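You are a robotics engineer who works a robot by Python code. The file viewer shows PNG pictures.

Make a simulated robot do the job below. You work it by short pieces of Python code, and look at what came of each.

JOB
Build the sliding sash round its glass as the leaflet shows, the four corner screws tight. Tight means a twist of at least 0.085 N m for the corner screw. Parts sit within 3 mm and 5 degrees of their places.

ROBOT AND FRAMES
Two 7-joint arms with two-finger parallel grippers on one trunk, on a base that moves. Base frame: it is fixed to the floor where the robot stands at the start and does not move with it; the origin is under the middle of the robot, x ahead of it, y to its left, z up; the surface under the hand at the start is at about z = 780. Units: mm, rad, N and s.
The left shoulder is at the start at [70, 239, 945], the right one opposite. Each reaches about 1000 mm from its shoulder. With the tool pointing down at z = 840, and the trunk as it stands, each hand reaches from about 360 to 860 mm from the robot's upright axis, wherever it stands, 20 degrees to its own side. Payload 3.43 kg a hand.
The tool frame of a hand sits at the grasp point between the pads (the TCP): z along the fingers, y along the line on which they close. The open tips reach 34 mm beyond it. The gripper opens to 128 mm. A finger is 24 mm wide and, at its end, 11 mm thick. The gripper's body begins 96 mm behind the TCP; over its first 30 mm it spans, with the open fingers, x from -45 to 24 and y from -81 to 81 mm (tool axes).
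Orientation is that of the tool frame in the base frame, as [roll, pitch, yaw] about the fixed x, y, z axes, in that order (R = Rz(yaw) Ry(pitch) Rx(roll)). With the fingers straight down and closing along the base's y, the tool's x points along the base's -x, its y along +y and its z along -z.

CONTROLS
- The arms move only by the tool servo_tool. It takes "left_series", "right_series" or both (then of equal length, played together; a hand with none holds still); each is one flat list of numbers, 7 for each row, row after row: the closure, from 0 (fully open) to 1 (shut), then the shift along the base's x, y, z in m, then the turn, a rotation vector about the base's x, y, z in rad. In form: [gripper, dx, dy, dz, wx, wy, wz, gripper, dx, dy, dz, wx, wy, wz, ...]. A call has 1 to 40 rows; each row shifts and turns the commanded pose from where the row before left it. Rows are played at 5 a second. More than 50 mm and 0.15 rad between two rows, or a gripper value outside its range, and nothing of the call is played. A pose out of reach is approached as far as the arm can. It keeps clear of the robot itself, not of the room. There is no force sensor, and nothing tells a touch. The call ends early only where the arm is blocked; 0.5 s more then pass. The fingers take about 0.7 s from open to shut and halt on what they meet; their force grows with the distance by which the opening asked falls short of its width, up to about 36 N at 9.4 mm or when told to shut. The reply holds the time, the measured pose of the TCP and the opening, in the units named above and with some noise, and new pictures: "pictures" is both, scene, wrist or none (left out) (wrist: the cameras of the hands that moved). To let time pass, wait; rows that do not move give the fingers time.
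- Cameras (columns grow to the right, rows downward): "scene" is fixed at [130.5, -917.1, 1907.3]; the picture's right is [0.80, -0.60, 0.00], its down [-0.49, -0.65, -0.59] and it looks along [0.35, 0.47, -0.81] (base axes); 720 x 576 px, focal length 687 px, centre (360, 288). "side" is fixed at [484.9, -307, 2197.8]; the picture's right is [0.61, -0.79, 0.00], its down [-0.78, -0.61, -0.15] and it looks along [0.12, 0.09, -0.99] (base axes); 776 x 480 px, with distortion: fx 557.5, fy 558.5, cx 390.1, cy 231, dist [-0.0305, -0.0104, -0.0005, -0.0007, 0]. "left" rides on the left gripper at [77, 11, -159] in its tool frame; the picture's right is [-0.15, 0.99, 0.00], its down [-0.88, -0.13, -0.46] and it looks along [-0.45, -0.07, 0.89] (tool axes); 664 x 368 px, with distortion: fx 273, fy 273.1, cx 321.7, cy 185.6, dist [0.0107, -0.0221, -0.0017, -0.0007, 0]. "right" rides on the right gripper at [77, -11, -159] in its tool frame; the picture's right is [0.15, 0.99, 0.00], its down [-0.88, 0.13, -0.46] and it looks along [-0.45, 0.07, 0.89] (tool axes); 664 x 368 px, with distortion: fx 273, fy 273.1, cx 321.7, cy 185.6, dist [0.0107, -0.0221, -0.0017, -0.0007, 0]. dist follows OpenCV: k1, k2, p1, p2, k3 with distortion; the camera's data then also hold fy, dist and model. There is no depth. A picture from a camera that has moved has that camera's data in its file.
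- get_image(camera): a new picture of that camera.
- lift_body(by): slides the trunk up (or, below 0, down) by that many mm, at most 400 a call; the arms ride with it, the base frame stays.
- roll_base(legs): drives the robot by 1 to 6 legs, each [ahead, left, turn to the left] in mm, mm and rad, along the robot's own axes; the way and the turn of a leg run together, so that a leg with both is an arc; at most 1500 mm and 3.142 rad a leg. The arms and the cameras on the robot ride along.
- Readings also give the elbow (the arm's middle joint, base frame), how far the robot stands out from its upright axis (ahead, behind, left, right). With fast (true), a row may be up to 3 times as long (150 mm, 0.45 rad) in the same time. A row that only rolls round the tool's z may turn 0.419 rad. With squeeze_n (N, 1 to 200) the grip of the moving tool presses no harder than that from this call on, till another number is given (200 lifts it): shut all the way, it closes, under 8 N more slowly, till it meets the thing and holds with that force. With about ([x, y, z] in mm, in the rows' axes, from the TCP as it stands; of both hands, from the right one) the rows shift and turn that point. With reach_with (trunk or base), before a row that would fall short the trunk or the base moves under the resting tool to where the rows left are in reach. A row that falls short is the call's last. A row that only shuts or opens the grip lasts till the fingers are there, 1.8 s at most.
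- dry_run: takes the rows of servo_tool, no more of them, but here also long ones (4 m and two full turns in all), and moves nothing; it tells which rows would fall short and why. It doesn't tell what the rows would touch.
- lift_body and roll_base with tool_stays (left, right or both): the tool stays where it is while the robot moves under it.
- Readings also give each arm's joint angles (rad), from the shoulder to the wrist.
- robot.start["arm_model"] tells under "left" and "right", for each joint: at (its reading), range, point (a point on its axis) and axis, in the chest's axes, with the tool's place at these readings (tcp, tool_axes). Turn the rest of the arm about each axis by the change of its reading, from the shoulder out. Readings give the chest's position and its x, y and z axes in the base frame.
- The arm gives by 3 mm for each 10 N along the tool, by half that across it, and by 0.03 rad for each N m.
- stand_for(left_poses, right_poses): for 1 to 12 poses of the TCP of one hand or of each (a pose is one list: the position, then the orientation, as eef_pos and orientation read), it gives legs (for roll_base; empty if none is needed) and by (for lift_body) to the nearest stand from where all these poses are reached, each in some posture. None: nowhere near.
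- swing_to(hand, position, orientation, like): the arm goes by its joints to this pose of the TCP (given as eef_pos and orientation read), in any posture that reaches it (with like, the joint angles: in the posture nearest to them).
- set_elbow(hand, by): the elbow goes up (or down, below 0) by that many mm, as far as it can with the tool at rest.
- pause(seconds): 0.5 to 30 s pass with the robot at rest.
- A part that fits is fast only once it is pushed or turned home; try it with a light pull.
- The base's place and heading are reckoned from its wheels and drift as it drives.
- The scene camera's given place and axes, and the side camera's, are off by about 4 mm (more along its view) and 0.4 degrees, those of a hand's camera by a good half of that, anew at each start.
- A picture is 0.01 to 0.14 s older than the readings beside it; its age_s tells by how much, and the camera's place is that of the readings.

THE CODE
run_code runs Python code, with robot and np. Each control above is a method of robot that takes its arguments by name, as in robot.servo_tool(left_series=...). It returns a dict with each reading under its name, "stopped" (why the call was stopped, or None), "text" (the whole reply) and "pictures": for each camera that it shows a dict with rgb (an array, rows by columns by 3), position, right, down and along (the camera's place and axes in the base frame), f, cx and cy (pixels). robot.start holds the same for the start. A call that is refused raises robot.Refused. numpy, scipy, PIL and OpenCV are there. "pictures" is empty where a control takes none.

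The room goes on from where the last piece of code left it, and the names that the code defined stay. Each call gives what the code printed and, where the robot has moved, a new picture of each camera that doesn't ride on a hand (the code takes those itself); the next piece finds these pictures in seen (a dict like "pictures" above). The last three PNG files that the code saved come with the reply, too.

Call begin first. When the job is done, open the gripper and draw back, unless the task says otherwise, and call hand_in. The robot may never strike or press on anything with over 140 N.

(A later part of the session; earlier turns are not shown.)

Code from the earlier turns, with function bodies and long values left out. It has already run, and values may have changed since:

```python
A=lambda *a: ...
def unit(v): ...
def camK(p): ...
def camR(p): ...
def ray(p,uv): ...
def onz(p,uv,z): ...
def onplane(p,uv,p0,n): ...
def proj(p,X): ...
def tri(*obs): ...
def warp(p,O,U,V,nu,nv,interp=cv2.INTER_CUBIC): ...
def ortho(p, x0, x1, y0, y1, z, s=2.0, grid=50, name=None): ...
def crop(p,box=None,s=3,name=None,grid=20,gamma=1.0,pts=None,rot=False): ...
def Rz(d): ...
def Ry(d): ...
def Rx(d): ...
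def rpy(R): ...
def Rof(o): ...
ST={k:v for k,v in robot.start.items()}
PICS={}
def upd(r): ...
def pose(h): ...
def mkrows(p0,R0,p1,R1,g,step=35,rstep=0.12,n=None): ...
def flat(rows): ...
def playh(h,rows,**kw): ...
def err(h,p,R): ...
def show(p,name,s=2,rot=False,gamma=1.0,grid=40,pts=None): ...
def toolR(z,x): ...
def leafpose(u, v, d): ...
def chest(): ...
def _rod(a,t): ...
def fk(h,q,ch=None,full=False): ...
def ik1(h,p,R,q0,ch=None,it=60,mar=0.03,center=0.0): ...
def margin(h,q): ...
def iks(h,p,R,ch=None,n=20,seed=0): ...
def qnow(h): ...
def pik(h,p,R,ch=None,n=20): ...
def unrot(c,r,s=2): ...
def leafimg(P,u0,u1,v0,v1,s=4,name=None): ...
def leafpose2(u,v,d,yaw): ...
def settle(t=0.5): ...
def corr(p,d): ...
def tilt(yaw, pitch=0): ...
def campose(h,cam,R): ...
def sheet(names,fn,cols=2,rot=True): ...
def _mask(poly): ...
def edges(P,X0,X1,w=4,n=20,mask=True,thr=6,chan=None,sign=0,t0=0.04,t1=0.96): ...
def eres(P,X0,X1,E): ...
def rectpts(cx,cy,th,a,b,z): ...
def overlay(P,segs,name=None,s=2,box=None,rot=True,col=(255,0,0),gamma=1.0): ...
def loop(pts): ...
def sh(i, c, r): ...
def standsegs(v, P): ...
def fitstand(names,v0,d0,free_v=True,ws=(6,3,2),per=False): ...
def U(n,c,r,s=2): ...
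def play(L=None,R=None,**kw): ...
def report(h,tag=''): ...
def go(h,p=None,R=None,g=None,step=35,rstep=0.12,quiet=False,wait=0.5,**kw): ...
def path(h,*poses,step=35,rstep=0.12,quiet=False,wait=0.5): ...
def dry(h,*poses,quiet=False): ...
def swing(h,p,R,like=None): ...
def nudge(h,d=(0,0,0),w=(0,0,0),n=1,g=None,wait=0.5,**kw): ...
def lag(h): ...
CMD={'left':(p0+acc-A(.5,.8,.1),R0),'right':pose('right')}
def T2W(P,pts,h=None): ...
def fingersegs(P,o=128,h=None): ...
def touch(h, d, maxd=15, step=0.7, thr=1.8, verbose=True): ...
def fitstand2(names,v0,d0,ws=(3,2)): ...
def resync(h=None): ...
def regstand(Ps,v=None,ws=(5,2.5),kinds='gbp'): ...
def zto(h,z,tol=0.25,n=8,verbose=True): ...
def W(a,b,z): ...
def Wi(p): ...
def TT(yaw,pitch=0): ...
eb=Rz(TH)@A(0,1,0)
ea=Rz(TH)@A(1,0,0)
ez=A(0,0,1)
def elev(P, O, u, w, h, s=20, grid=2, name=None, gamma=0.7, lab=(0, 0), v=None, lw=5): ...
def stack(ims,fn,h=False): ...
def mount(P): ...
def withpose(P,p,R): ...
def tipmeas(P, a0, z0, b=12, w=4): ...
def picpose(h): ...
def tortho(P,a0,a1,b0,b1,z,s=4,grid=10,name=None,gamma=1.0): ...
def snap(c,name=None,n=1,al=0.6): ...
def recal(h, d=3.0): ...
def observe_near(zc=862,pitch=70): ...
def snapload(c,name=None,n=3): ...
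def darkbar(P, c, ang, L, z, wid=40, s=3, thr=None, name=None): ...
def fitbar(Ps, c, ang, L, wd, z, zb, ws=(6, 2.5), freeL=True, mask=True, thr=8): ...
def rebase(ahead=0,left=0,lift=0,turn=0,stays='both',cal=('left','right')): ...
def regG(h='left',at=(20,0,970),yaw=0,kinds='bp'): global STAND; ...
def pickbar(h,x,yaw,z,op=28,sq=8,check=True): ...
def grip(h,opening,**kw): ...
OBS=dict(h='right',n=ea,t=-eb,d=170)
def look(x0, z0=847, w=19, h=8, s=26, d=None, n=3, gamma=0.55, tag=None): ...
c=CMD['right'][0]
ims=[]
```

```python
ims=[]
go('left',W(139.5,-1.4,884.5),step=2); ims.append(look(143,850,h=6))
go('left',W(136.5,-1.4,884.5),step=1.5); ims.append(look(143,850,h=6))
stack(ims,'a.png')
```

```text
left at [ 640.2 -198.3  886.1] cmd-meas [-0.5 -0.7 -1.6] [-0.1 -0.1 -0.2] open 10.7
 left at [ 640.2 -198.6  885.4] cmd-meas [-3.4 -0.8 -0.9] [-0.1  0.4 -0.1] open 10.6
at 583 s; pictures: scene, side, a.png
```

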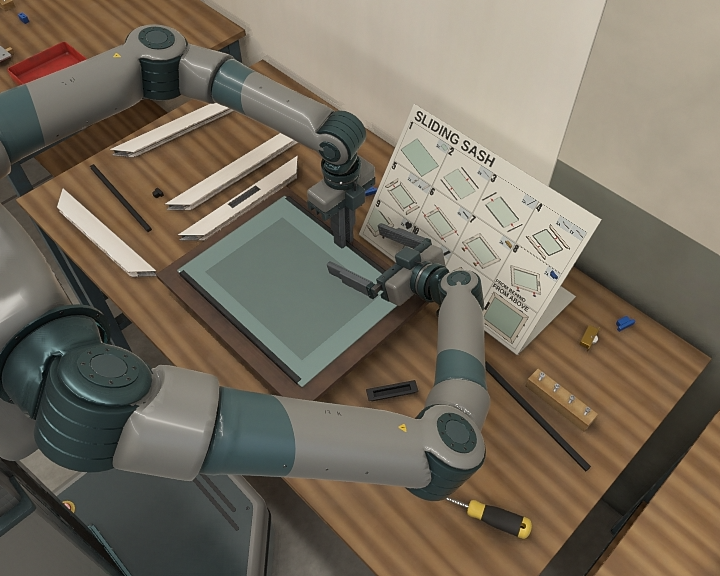

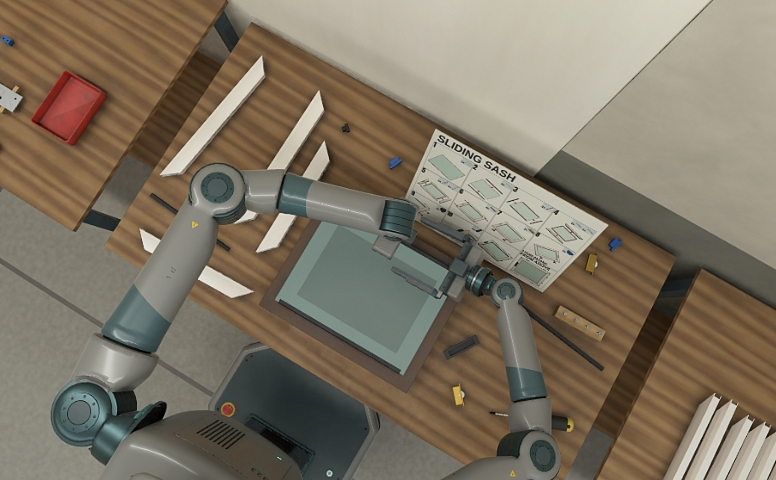

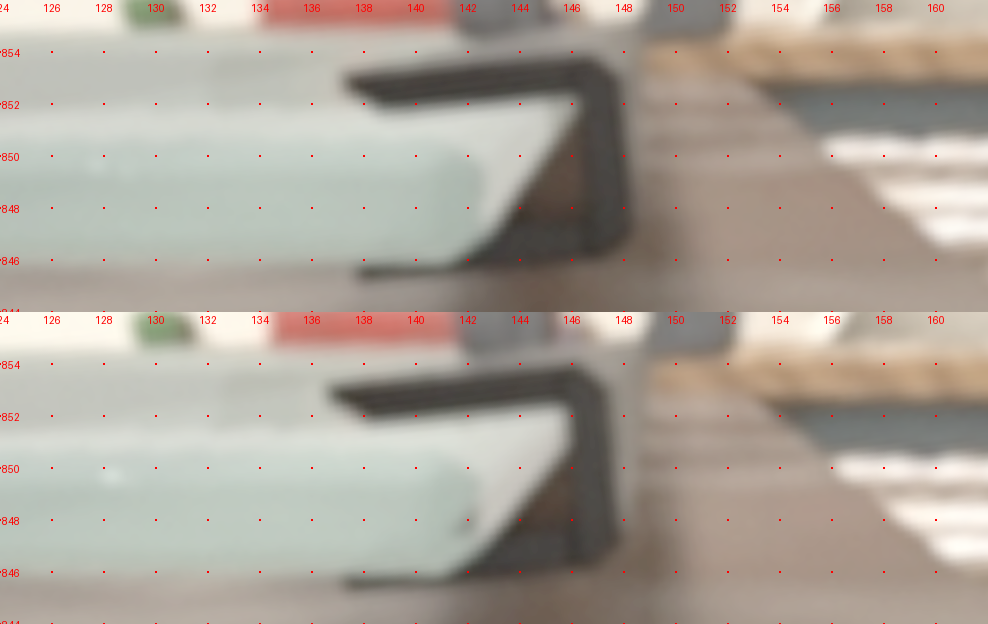

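```python
ims=[]
go('left',W(140,-1.4,884.7),step=2); grip('left',14); ims.append(look(143,850,h=6))
go('left',W(140,-1.4,896),step=4); grip('left',0,squeeze_n=200)
path('left',(W(163,-1.4,896),None),(W(163,-1.4,877.5),None),step=6); ims.append(look(143,850,h=6))
go('left',W(154.5,-1.4,877.5),step=1.5); ims.append(look(143,850,h=6))
stack(ims,'a.png')
```

```text
left at [ 640.5 -198.9  885.5] cmd-meas [-0.3 -0.  -0.8] [-0.  -0.2  0. ] open 10.7
left opening 13.5
 left at [ 642.3 -198.8  895.3] cmd-meas [-2.1 -0.1  0.7] [-0.1 -0.2 -0. ] open 13.5
left opening 0.0
 left at [ 664.1 -195.5  876.9] cmd-meas [-1.1 -0.3  0.6] [-0.1  0.1  0. ] open 0.0
 left at [ 654.3 -194.5  877.1] cmd-meas [ 0.3 -2.5  0.4] [-0.1  0.1  0. ] open 0.0
at 594 s; pictures: scene, side, a.png
```

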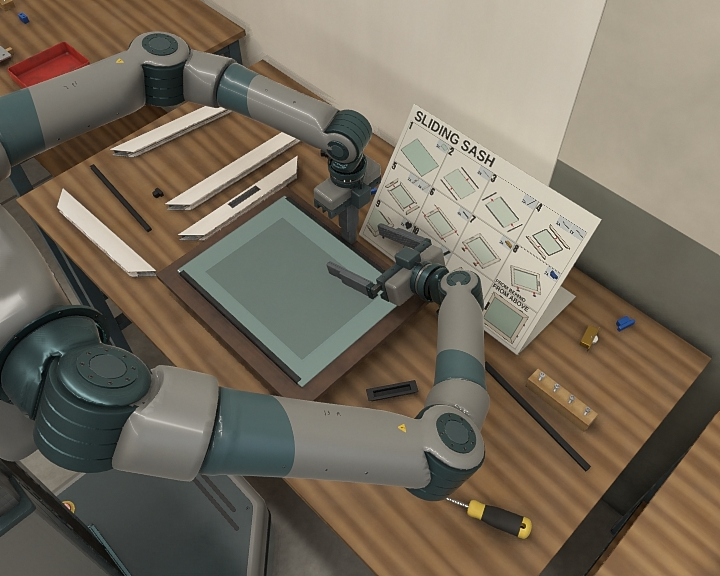

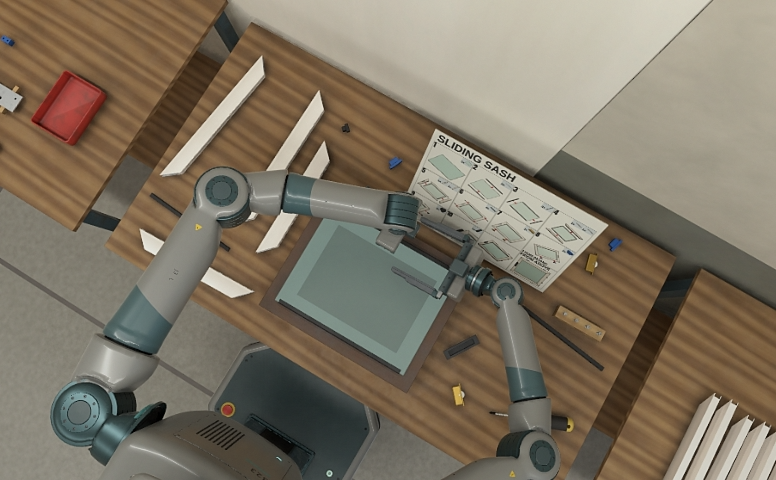

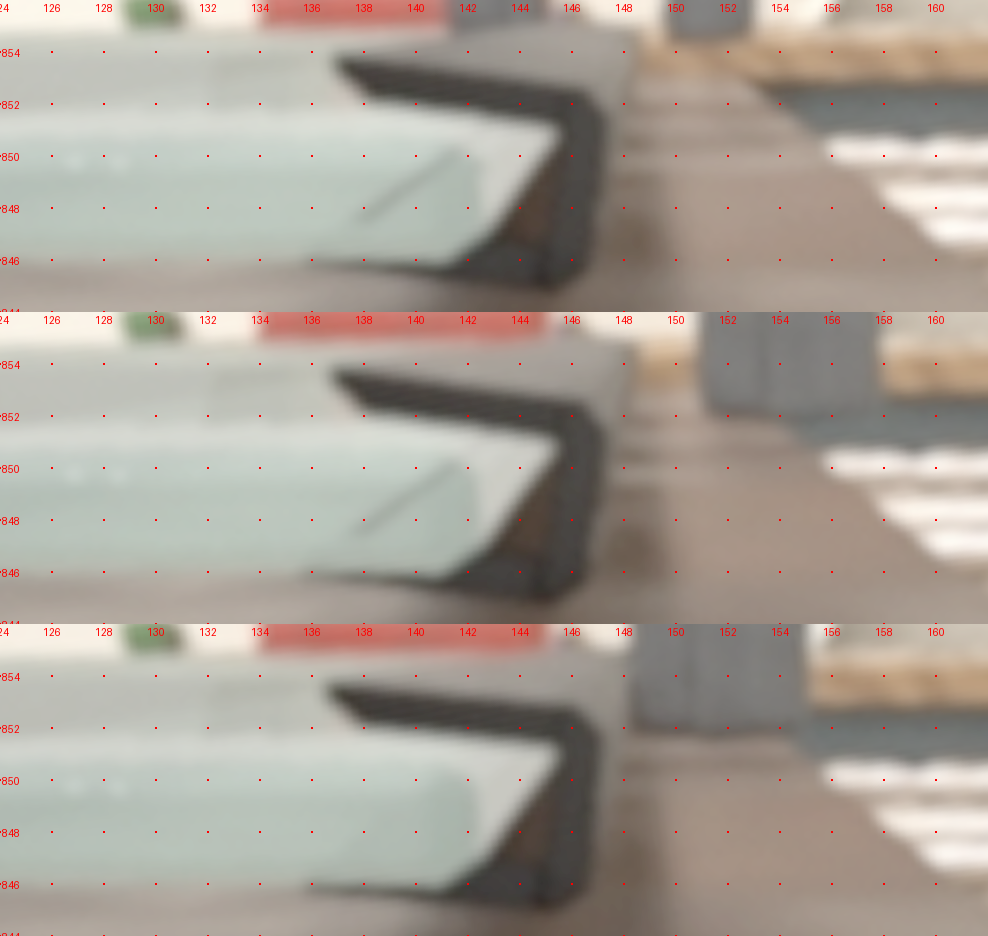

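```python
ims=[]
go('left',W(151.5,-1.4,877.5),step=1.5); ims.append(look(143,850,h=6))
go('left',W(148.7,-1.4,877.5),step=1.5); ims.append(look(143,850,h=6))
go('left',W(160,-1.4,877.5),step=3); ims.append(look(143,850,h=6))
stack(ims,'a.png')
```

```text
left at [ 653.3 -197.2  877.3] cmd-meas [-1.7 -0.2  0.2] [0.  0.2 0. ] open 0.0
 left at [ 652.5 -197.5  876.2] cmd-meas [-3.7 -0.3  1.3] [ 0.2  0.7 -0.2] open 0.0
 left at [ 661.6 -195.8  877.9] cmd-meas [-1.6 -0.4 -0.4] [0.  0.2 0.1] open 0.0
at 599 s; pictures: scene, side, a.png
```

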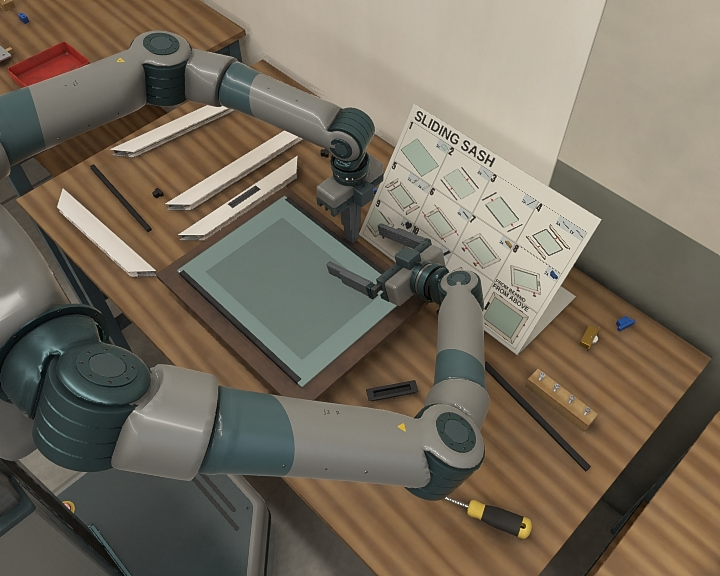

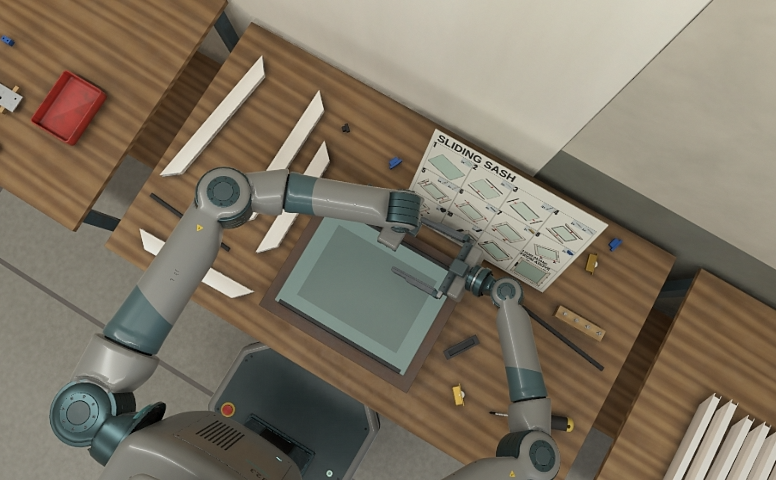

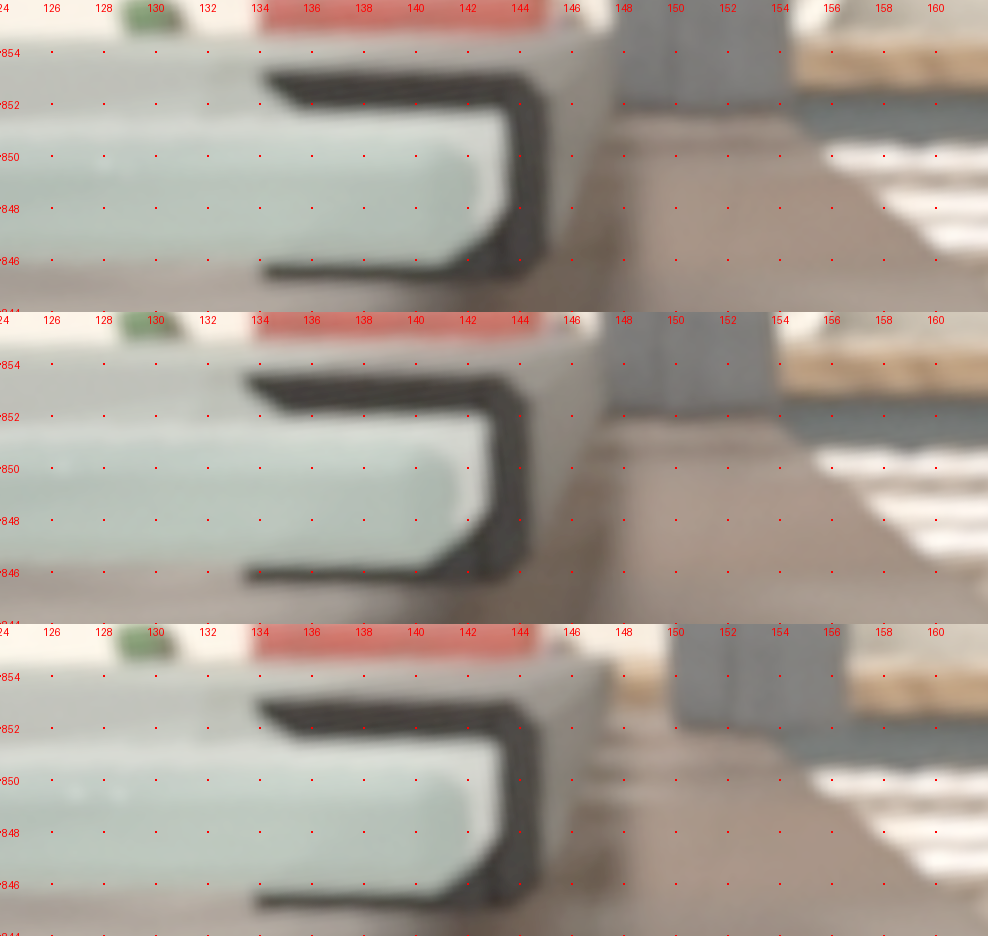

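```python
go('left',W(160,-1.4,940))
nudge('right',(0,0,18),n=4)
p,R=CMD['right']; path('right',(p-eb*60+ez*30,R),(p-eb*150+ez*110-ea*60,R))
grip('left',128)
path('left',(W(60,100,980),TT(-90)),(A(400,250,930),tilt(0)))
Pa=snap('left','n1',2)
p,R=campose('left',A(352,450,900),tilt(-88,45))
if dry('left',(p+ez*60,R),(p,R)): 
    path('left',(p+ez*60,R),(p,R)); Pb=snap('left','n2',2); show(Pb,'a.png',rot=True,gamma=0.7)
xs1=fitbar([Pa],(351,252),-87.5,257,10.4,788,780)
go('right',A(690,-683,960),tilt(20)); Pc=snap('right','n3',2)
xs2=fitbar([Pc],(702,-683),-90,257,10.4,788,780)
stack([darkbar(Pa,xs1[:2],xs1[2],257,788),darkbar(Pc,xs2[:2],xs2[2],257,788)],'b.png')
```

```text
left at [ 663.2 -197.3  940. ] cmd-meas [-3.2  1.1  0. ] [0.1 0.  0.1] open 0.0
 right at [ 610.3 -418.9  997.3] cmd-meas [-1.6 -2.1 -0.3] [-0.1 -0.   0.2] open 127.6
left opening 127.9
 left at [402.1 250.1 931. ] cmd-meas [-2.1 -0.1 -1. ] [-0.  -0.1  0.1] open 127.9
6 rows: every row is in reach
 left at [348.2 284.3 840.3] cmd-meas [-1.4 -1.5  1.7] [-0.1 -0.2 -0. ] open 127.9
bar [354.52 254.17 -86.7  256.63  11.17] edges [(0, 3), (1, 24), (2, 3), (3, 24)] med 0.02
 right at [ 691.2 -682.7  957.9] cmd-meas [-1.2 -0.3  2.1] [0.1 0.1 0.1] open 127.6
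bar [ 703.87 -677.26  -90.24  256.97   10.74] edges [(0, 3), (1, 23), (3, 23)] med 0.05
at 621 s; pictures: scene, side, a.png, b.png
```

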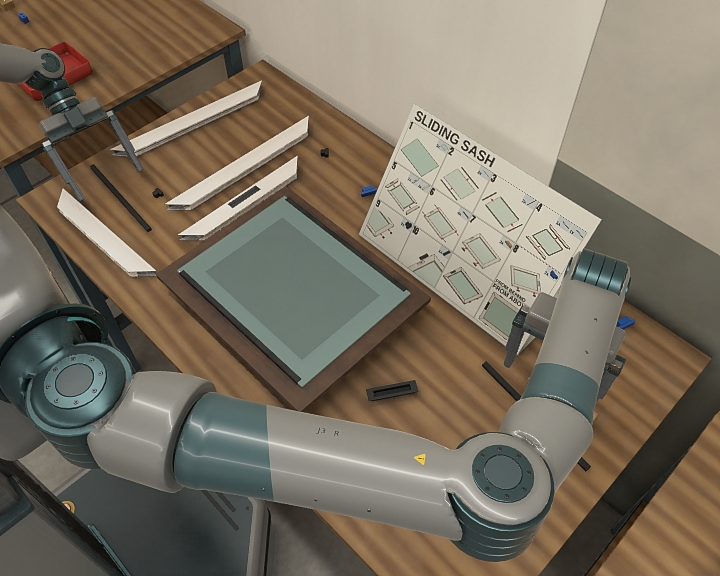

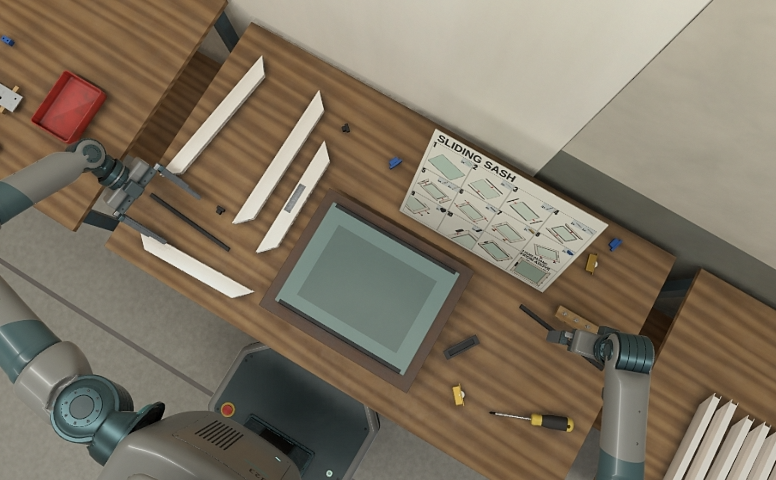

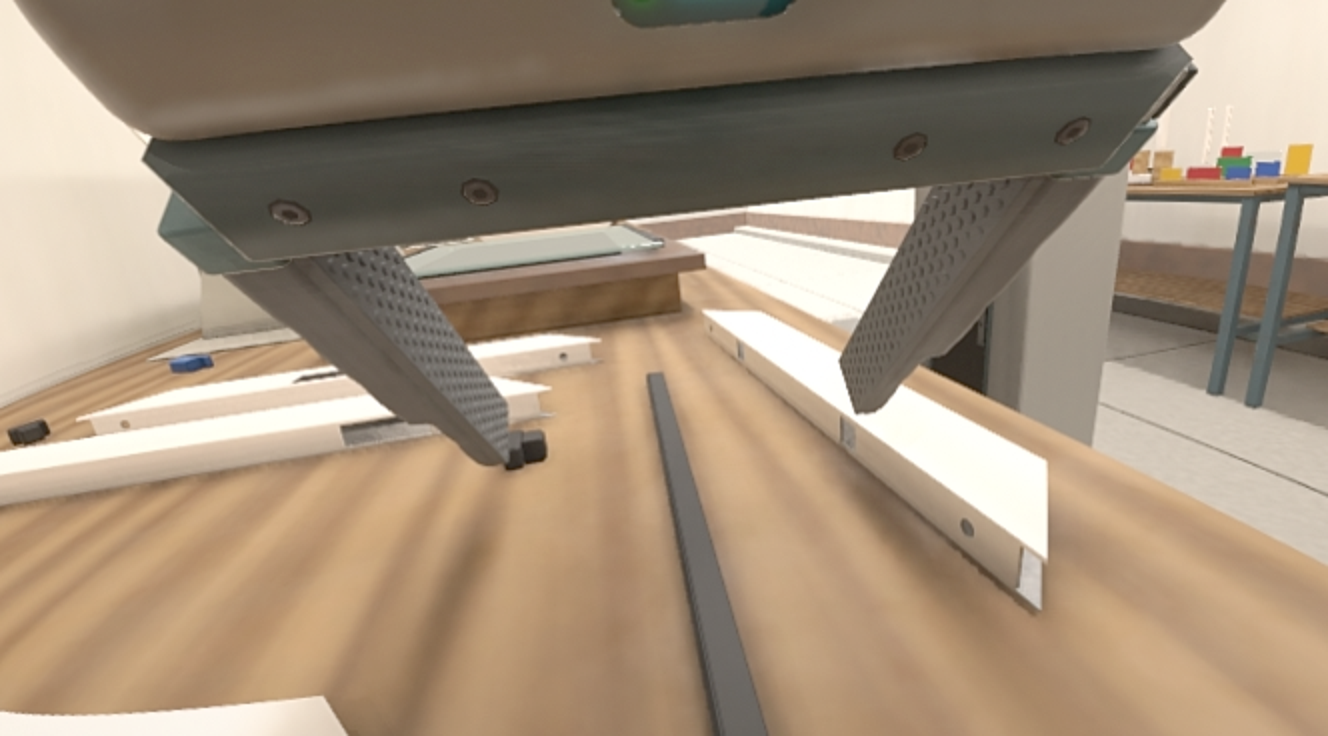

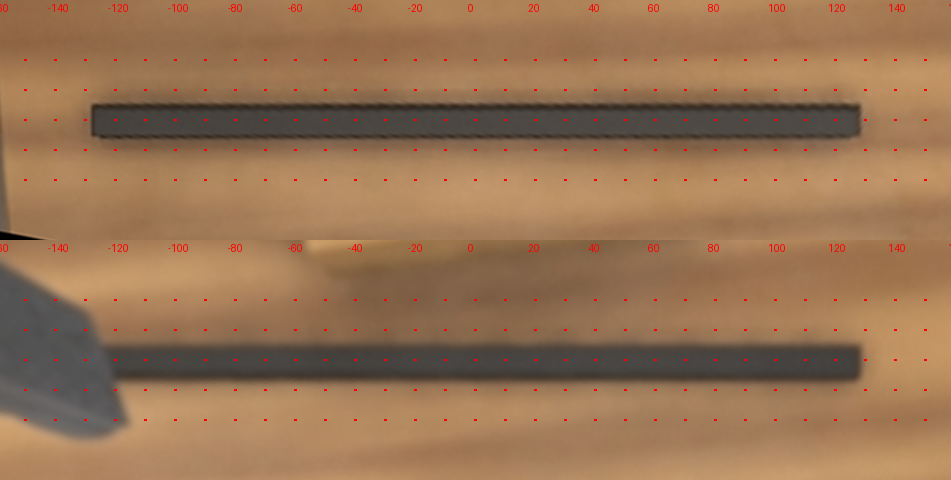

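```python
ims=[]
for n,X in [('cl7',(704,-549,784)),('cl3',(704,-549,784)),('cl5',(704,-549,784)),('st1',(362,126,784)),('s2',(347,382,784)),('cr1',(362,126,784))]:
    u,v=proj(PICS[n],A(*X)); ims.append(crop(PICS[n],(round(u)-22,round(v)-22,round(u)+22,round(v)+22),6,rot=True,gamma=0.5))
stack(ims,'a.png',True)
print('left edge: observer left'); p,R=campose('left',W(-203,186,864),TT(0,70)); print(Wi(p)); pik('left',p,R,n=12)
print('left edge: observer right'); p,R=campose('right',W(-203,186,864),TT(0,70)); pik('right',p,R,n=12)
print('right edge: observer right'); p,R=campose('right',W(-203,-188,864),TT(0,70)); pik('right',p,R,n=12)
print('right edge: observer left'); p,R=campose('left',W(-203,-188,864),TT(0,70)); pik('left',p,R,n=12)
print('right at left edge'); pik('right',W(0,195,880),TT(0),n=12)
print(qnow('left'),qnow('right'))
```

```text
left edge: observer left
[-27.253 175.    881.975]
   [ 0.31  0.63 -1.26  2.43 -0.7  -1.57  1.25] mar 0.08 elbow [134. 240. 890.]
   [-0.15  0.35 -0.68  2.43 -0.66 -1.18  0.77] mar 0.08 elbow [ -8. 118. 824.]
   [ 0.1   0.55 -1.01  2.43  2.44  1.42 -2.07] mar 0.08 elbow [ 74. 204. 858.]
left edge: observer right
   [ 0.12 -0.21 -1.17  1.85  2.1   1.43 -2.19] mar 0.19 elbow [ 149. -353.  825.]
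right edge: observer right
   [ 0.17  0.8  -1.05  2.46  2.51  1.37 -1.87] mar 0.05 elbow [ 207. -753.  923.]
   [-0.1   0.63 -0.69  2.46 -0.58 -1.18  1.  ] mar 0.05 elbow [ 121. -711.  875.]
right edge: observer left
   [ 0.17 -0.34 -1.2   1.64  2.07  1.45 -2.1 ] mar 0.06 elbow [ 141. -162.  847.]
right at left edge
   [ 1.47 -0.09 -1.77  1.54 -1.67  1.38 -1.5 ] mar 0.31 elbow [ 511. -353. 1184.]
[ 1.271  1.461 -1.869  1.587  2.417 -1.126 -1.984] [ 1.58   1.084 -1.684  1.449  1.585 -1.463  0.143]
at 621 s; pictures: a.png
```

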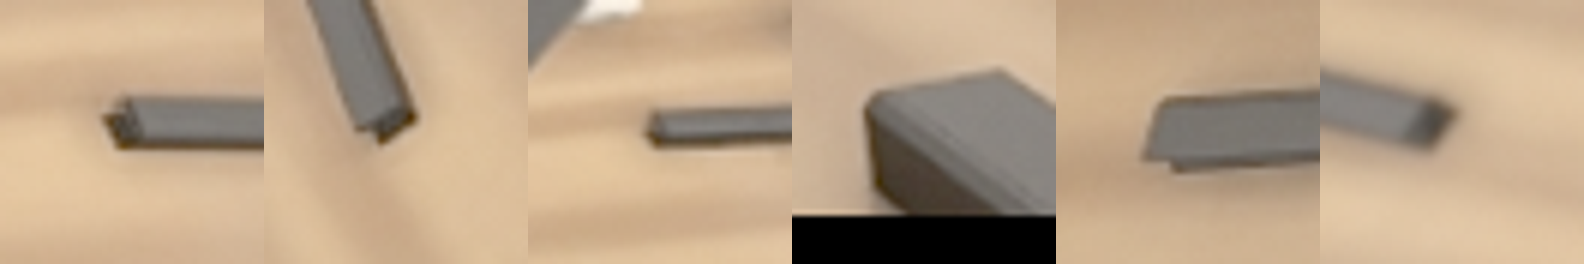

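```python
path('left',(CMD['left'][0]+ez*70,None),(A(354,254,920),tilt(xs1[2])))
ims=pickbar('left',xs1,xs1[2],817.5); stack(ims,'a.png')
grip('left',16); grip('left',0,squeeze_n=10)
nudge('left',(0,0,15),n=3)
ps=[(A(360,254,915),None),(W(2,300,915),TT(0)),(W(2,197,905),TT(0))]
if ST['left_opening']>8 and dry('left',*ps):
    path('left',*ps,step=25,rstep=0.1)
    P=snap('left','n4',2); tortho(P,-100,150,150,230,851,4,10,'b.png')
```

```text
left at [356.5 254.1 919. ] cmd-meas [-2.5 -0.1  1. ] [0.2 0.2 0.2] open 127.9
left opening 28.1
 left at [356.5 254.3 817.4] cmd-meas [-2.  -0.1  0.1] [0.1 0.1 0.1] open 28.1
left opening 16.2
left opening 10.3
7 rows: every row is in reach
 left at [479.9 -21.2 902. ] cmd-meas [-3.   0.4  3. ] [0.  0.1 0.2] open 10.3
at 643 s; pictures: scene, side, a.png, b.png
```

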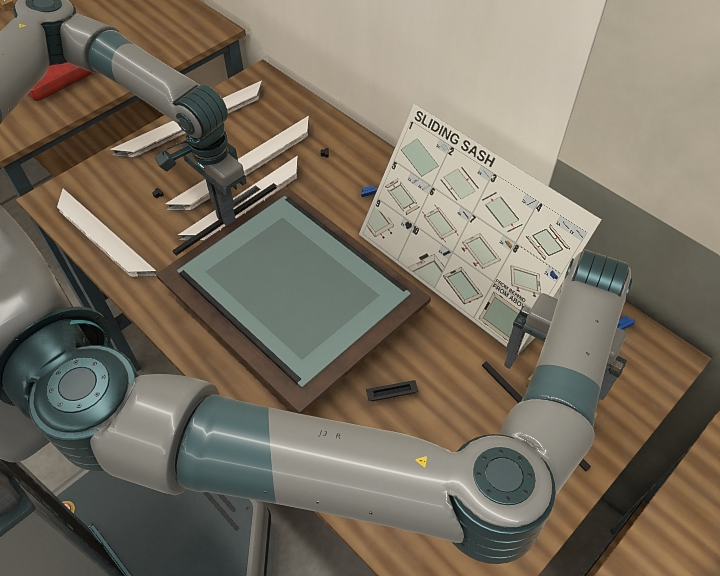

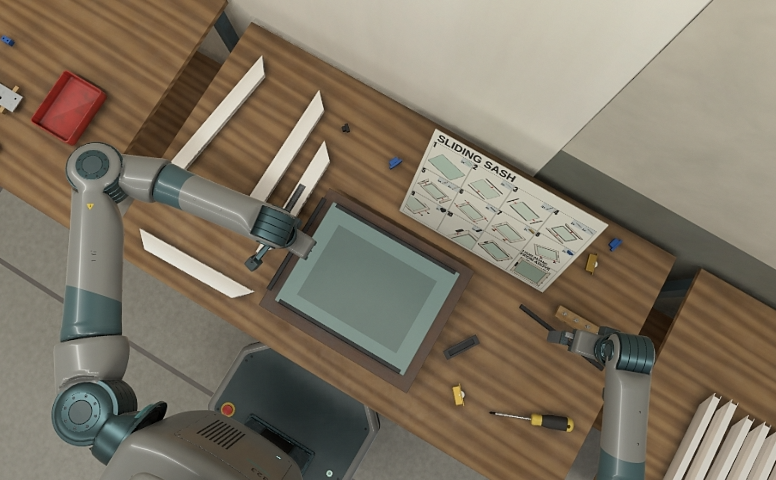

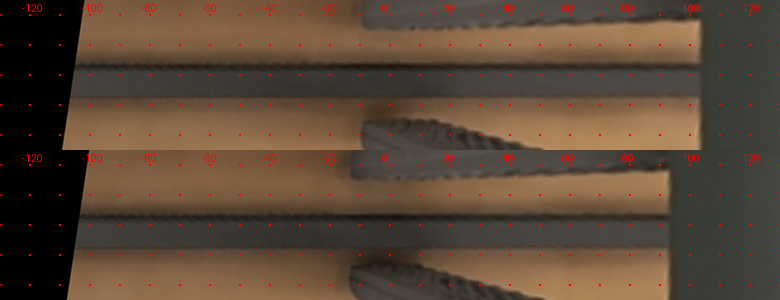

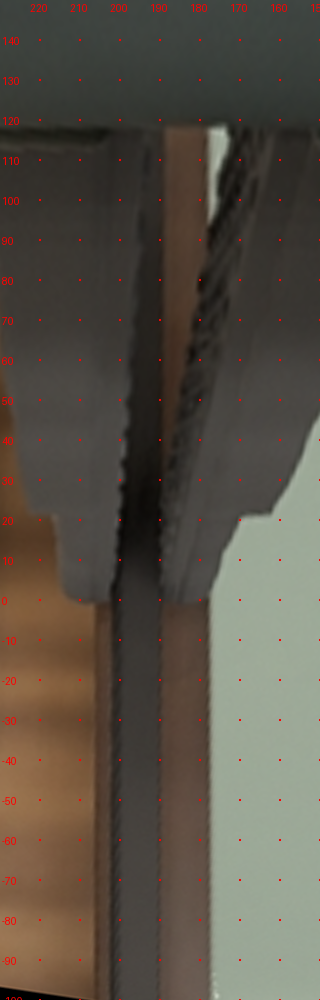

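```python
go('left',W(0.5,197,885),step=6); go('left',W(0.5,197,877.8),step=2)
grip('left',13.5); go('left',W(0.5,197,930),step=10); grip('left',128,squeeze_n=200)
go('left',W(-20,260,1000),TT(0))
go('right',A(735,-677,940),tilt(0)); Pd=snap('right','n5',2)
xs2=fitbar([Pd],xs2[:2],xs2[2],256.6,10.4,788,780)
ps=[(A(690,-690,940),tilt(-90)),(A(*xs2[:2],817),tilt(-90)),(A(690,-690,920),tilt(-90)),(W(2,-300,915),TT(0)),(W(2,-199.7,905),TT(0))]
dry('right',*ps)
darkbar(Pd,xs2[:2],xs2[2],257,788,name='a.png')
```

```text
left at [477.9 -21.6 883.2] cmd-meas [-2.5  0.6  1.8] [0.  0.1 0.2] open 10.3
 left at [476.9 -21.2 875.5] cmd-meas [-1.5  0.2  2.3] [0.  0.1 0.2] open 10.3
left opening 13.2
 left at [477.5 -20.5 928.2] cmd-meas [-2.1 -0.5  1.8] [-0.1  0.   0.3] open 13.2
left opening 127.8
 left at [449.6  39.3 999.1] cmd-meas [-3.  -0.6  0.9] [-0.1 -0.1  0.3] open 127.8
 right at [ 735.1 -676.2  939.8] cmd-meas [-0.1 -0.8  0.2] [ 0.1 -0.1 -0.1] open 127.6
bar [ 703.63 -676.41  -90.28  257.5    11.15] edges [(0, 3), (1, 24), (2, 3), (3, 24)] med 0.05
13 rows: every row is in reach
at 656 s; pictures: scene, side, a.png
```

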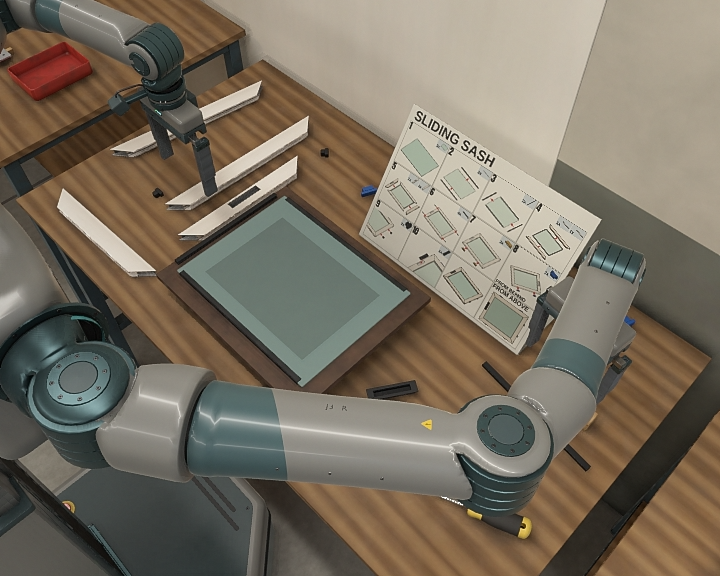

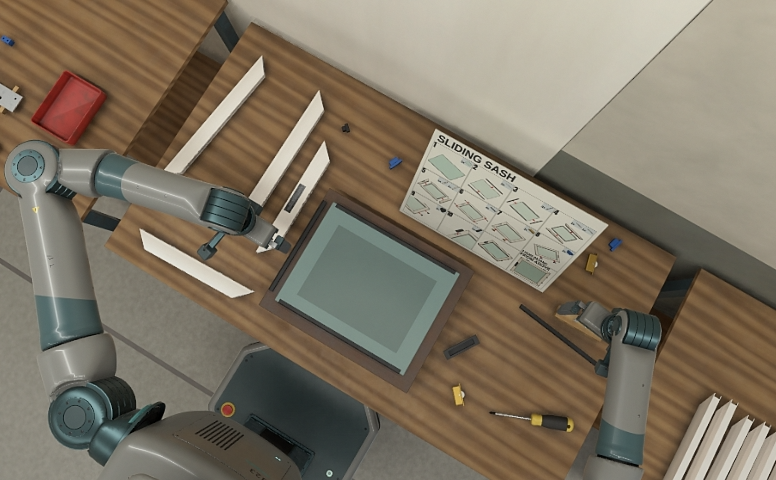

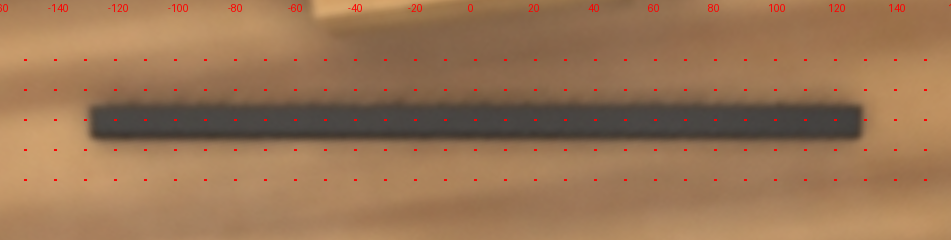

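```python
grip('right',22)
go('right',A(690,-690,940),tilt(xs2[2]))
ims=pickbar('right',xs2,xs2[2],817.3,op=22); stack(ims,'a.png')
grip('right',16); grip('right',0,squeeze_n=10)
nudge('right',(0,0,15),n=3)
ps=[(A(700,-677,920),None),(A(620,-640,920),tilt(-60)),(W(2,-320,915),TT(0)),(W(2,-199.7,905),TT(0))]
if ST['right_opening']>8 and dry('right',*ps):
    path('right',*ps,step=25,rstep=0.1)
    P=snap('right','n6',2); tortho(P,-100,150,-230,-150,851,4,10,'b.png')
```

```text
right opening 22.1
 right at [ 690.9 -688.4  938.2] cmd-meas [-0.9 -1.6  1.8] [-0.1 -0.1  0. ] open 22.1
right opening 22.1
 right at [ 704.6 -675.2  815.9] cmd-meas [-1.  -1.2  1.4] [-0.1 -0.1  0. ] open 22.1
right opening 16.2
right opening 10.0
8 rows: every row is in reach
 right at [ 529.2 -413.2  902.8] cmd-meas [ 0.8 -0.7  2.2] [-0.   0.1 -0.1] open 10.0
at 681 s; pictures: scene, side, a.png, b.png
```

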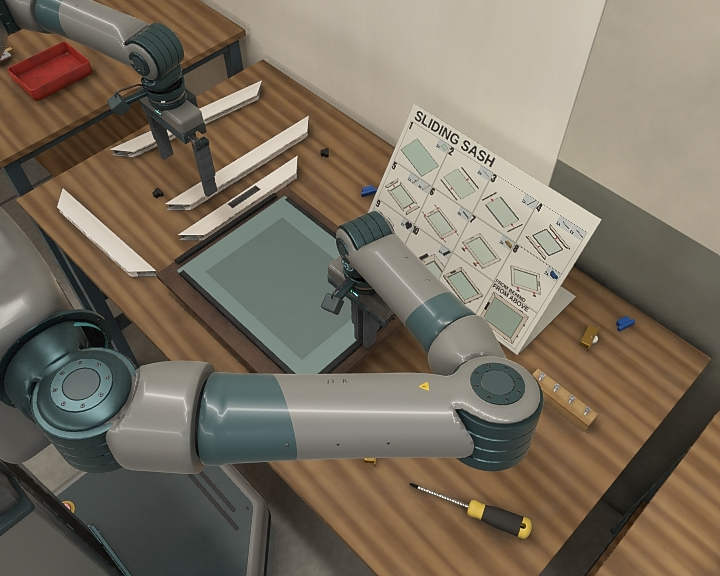

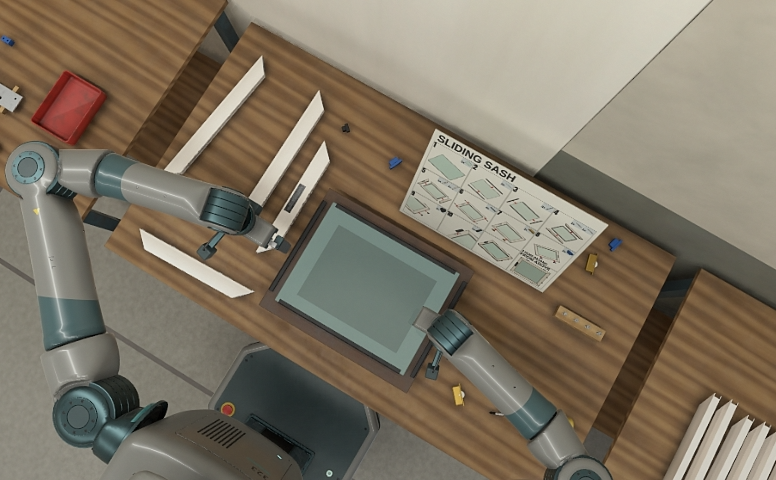

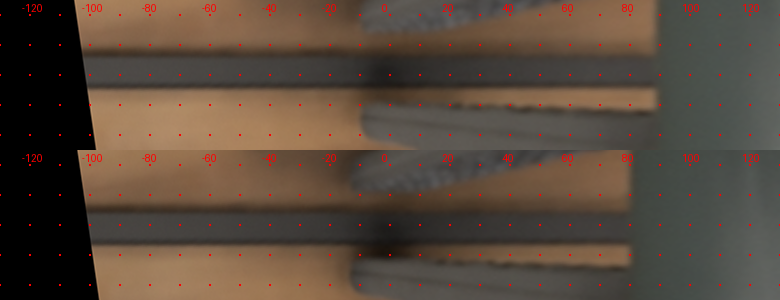

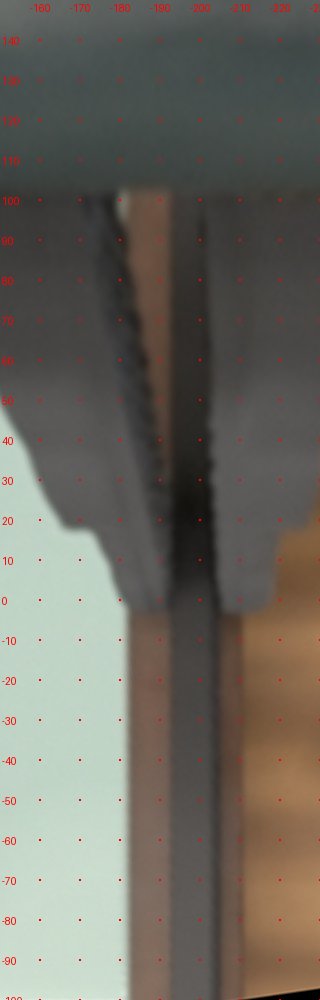

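```python
go('right',W(2,-201.7,885),step=6); go('right',W(2,-201.7,877.8),step=2)
grip('right',13.5); go('right',W(2,-201.7,930),step=10); grip('right',128,squeeze_n=200)
go('right',W(-20,-300,1000),TT(0))
cp,cR=chest()
for back,up in ((100,0),(100,70),(140,0),(140,60)):
    ch=(cp-ea*back+ez*up,cR); print('back',back,'up',up)
    p,R=campose('left',W(-203,186,864),TT(0,70)); pik('left',p,R,ch,n=10)
    print(' right at left edge'); pik('right',W(0,195,880),TT(0),ch,n=8)
```

```text
right at [ 529.8 -414.7  883.2] cmd-meas [ 0.5 -1.2  1.8] [-0.   0.1 -0.1] open 10.0
 right at [ 530.3 -414.4  875.8] cmd-meas [ 0.  -1.5  2. ] [-0.   0.1 -0.1] open 10.0
right opening 13.2
 right at [ 530.2 -416.6  929. ] cmd-meas [0.1 0.7 1. ] [-0.  -0.  -0.1] open 13.2
right opening 127.6
 right at [ 522.  -515.9  996.7] cmd-meas [-0.3 -0.4  3.3] [-0.  -0.1 -0. ] open 127.6
back 100 up 0
   [ 0.26  0.51 -0.88  2.26 -0.49 -1.33  1.03] mar 0.25 elbow [ 41. 182. 857.]
   [ 0.34  0.55 -0.98  2.26  2.65  1.38 -2.02] mar 0.21 elbow [ 61. 202. 874.]
 right at left edge
   [ 1.46 -0.14 -1.73  1.19 -1.62  1.4  -1.81] mar 0.26 elbow [ 408. -349. 1176.]
   [ 1.49 -0.14 -1.78  1.19  1.57 -1.36  1.33] mar 0.26 elbow [ 409. -347. 1187.]
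back 100 up 70
   [ 0.3   0.57 -1.07  2.1  -0.61 -1.25  1.29] mar 0.41 elbow [ 46. 206. 942.]
   [ 0.25  0.54 -0.99  2.1   2.53  1.22 -1.91] mar 0.33 elbow [ 30. 194. 931.]
 right at left edge
   [ 1.33 -0.16 -1.73  1.11 -1.73  1.36 -1.85] mar 0.24 elbow [ 395. -343. 1193.]
back 140 up 0
   [ 0.41  0.55 -0.98  2.17 -0.43 -1.33  1.14] mar 0.34 elbow [ 49. 198. 885.]
   [ 0.41  0.55 -0.97  2.17  2.71  1.33 -2.01] mar 0.15 elbow [ 48. 197. 884.]
 right at left edge
   [ 1.45 -0.18 -1.71  1.   -1.61  1.41 -1.96] mar 0.22 elbow [ 361. -337. 1172.]
back 140 up 60
   [ 0.25  0.47 -0.86  2.04 -0.54 -1.14  1.11] mar 0.47 elbow [ -0. 165. 910.]
   [ 0.34  0.54 -0.99  2.04  2.61  1.2  -1.92] mar 0.25 elbow [ 24. 189. 931.]
 right at left edge
   [ 1.31 -0.2  -1.63  0.92 -1.77  1.41 -2.  ] mar 0.2 elbow [ 347. -330. 1177.]
at 692 s; pictures: scene, side
```

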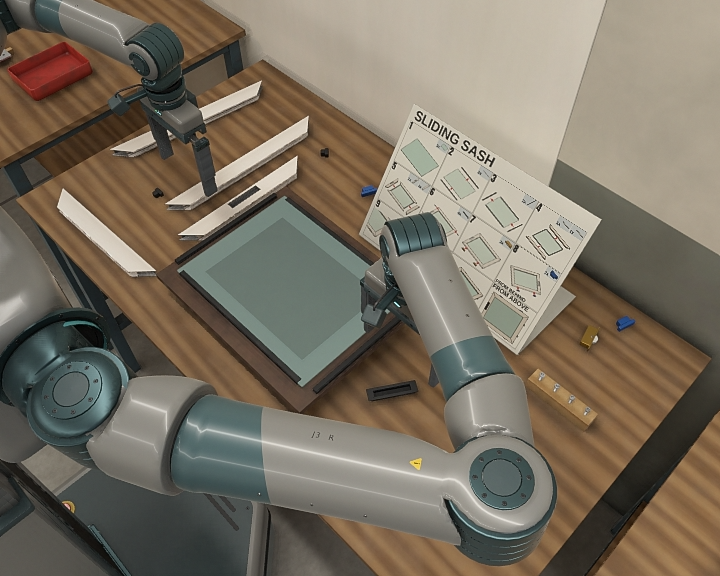

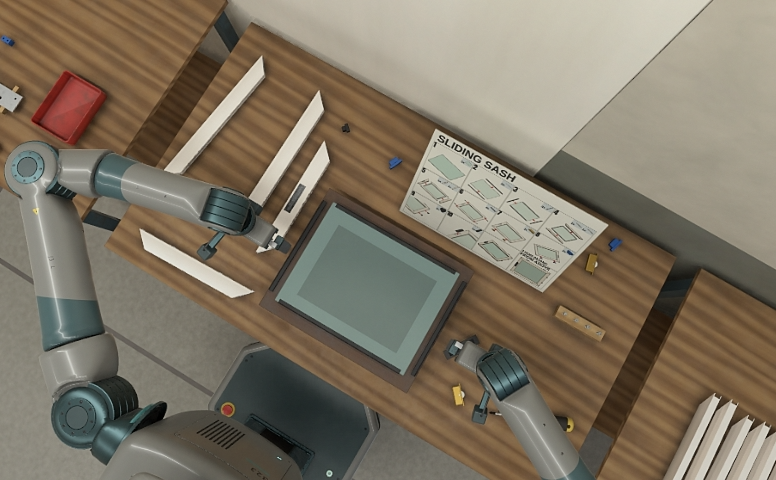

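```python
go('right',W(-40,-200,1000),TT(0)); go('left',W(-40,260,1000),TT(0))
rebase(-110,70,60)
go('right',W(-60,-280,1000),TT(0))
v=regG('left',(0,0,970)); print(Wi(A(v[7],v[8],0)),v[9],v[12])
go('left',W(0,140,940),TT(-90)); P=snap('left','o1',2)
I=tortho(P,-180,180,150,220,849.5,4,10); I.rotate(90,expand=True).save('a.png')
```

```text
right at [ 490.2 -418.6 1000.5] cmd-meas [-1.7 -1.3 -0.5] [ 0.1 -0.1 -0. ] open 127.6
 left at [ 431.6   35.4 1000.7] cmd-meas [-4.8  0.6 -0.7] [-0.1 -0.1  0.3] open 127.8
base [-114.0, -193.8, 0.125] chest [-110.2, -195.5, 1289.3] [430.1  34.6 999.9] [ 487.9 -419.6  999.7]
left cmd offset [-0.33 -0.81  0.63] [ 0.   -0.   -0.02] sd [0.75 0.44 0.68] [0.02 0.02 0.04]
right cmd offset [ 0.25 -0.92 -0.23] [-0.08 -0.01  0.03] sd [0.57 0.52 0.56] [0.02 0.01 0.02]
 right at [ 476.3 -501.5  999.7] cmd-meas [ 3.1 -0.3  0.3] [-0.  -0.1  0. ] open 127.6
shift [-1.27  0.23 -0.1   0.01] n 155 med 0.22
[-0.651 -0.789  0.   ] 7.551008045134407 839.6661753753918
 left at [482.4 -77.8 941.2] cmd-meas [ 0.1  0.2 -1.2] [-0.  -0.2 -0.1] open 127.8
at 723 s; pictures: scene, side, a.png
```

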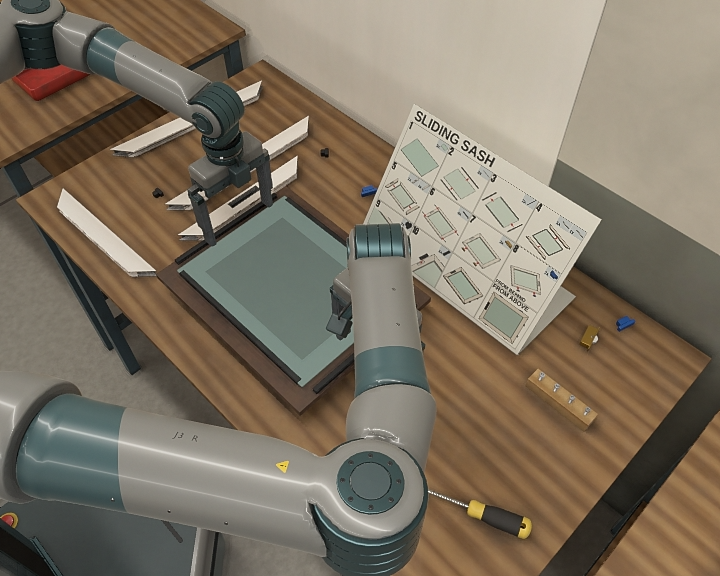

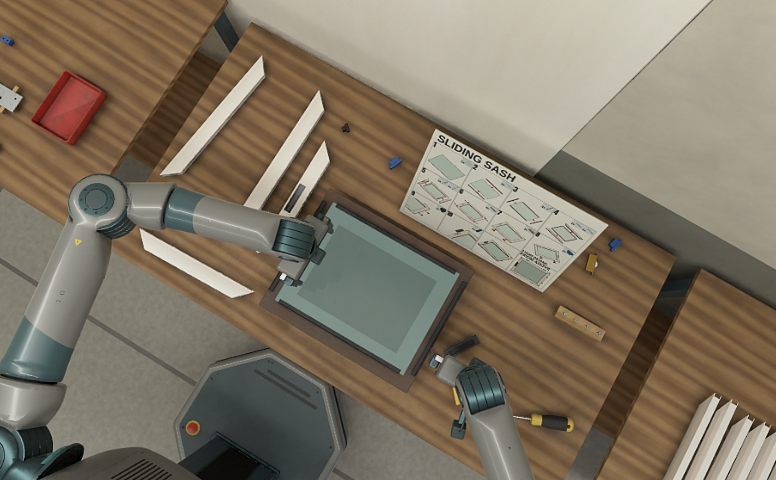

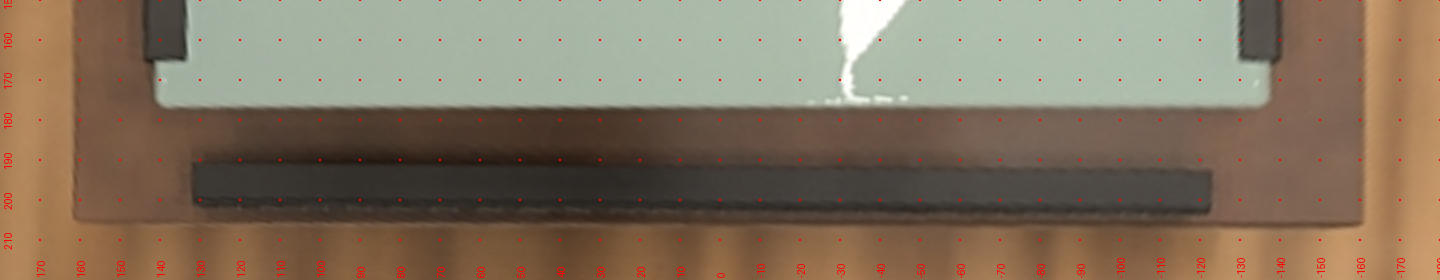

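```python
p,R=campose('left',W(-203,184,866),TT(0,70))
ps=[(W(-30,175,1000),TT(0)),(p+ez*110-ea*20,R),(p+ez*30,R),(p,R)]
if dry('left',*ps):
    path('left',*ps,step=25); print(qnow('left'),ST['left_elbow'])
    P=snap('left','o2',2); show(P,'a.png',rot=True)
    dry('right',(W(30,0,1050),TT(0)),(W(40,197,1000),TT(0)),(W(4.5,197,885),TT(0)))
```

```text
10 rows: every row is in reach
 left at [451.  -50.1 885.5] cmd-meas [ 0.1  1.6 -1.5] [ 0.  -0.1 -0. ] open 127.8
[ 1.171  0.372 -2.121  2.058 -0.237 -1.766  2.054] [275.0, 225.2, 1109.1]
7 rows: every row is in reach
at 730 s; pictures: scene, side, a.png
```

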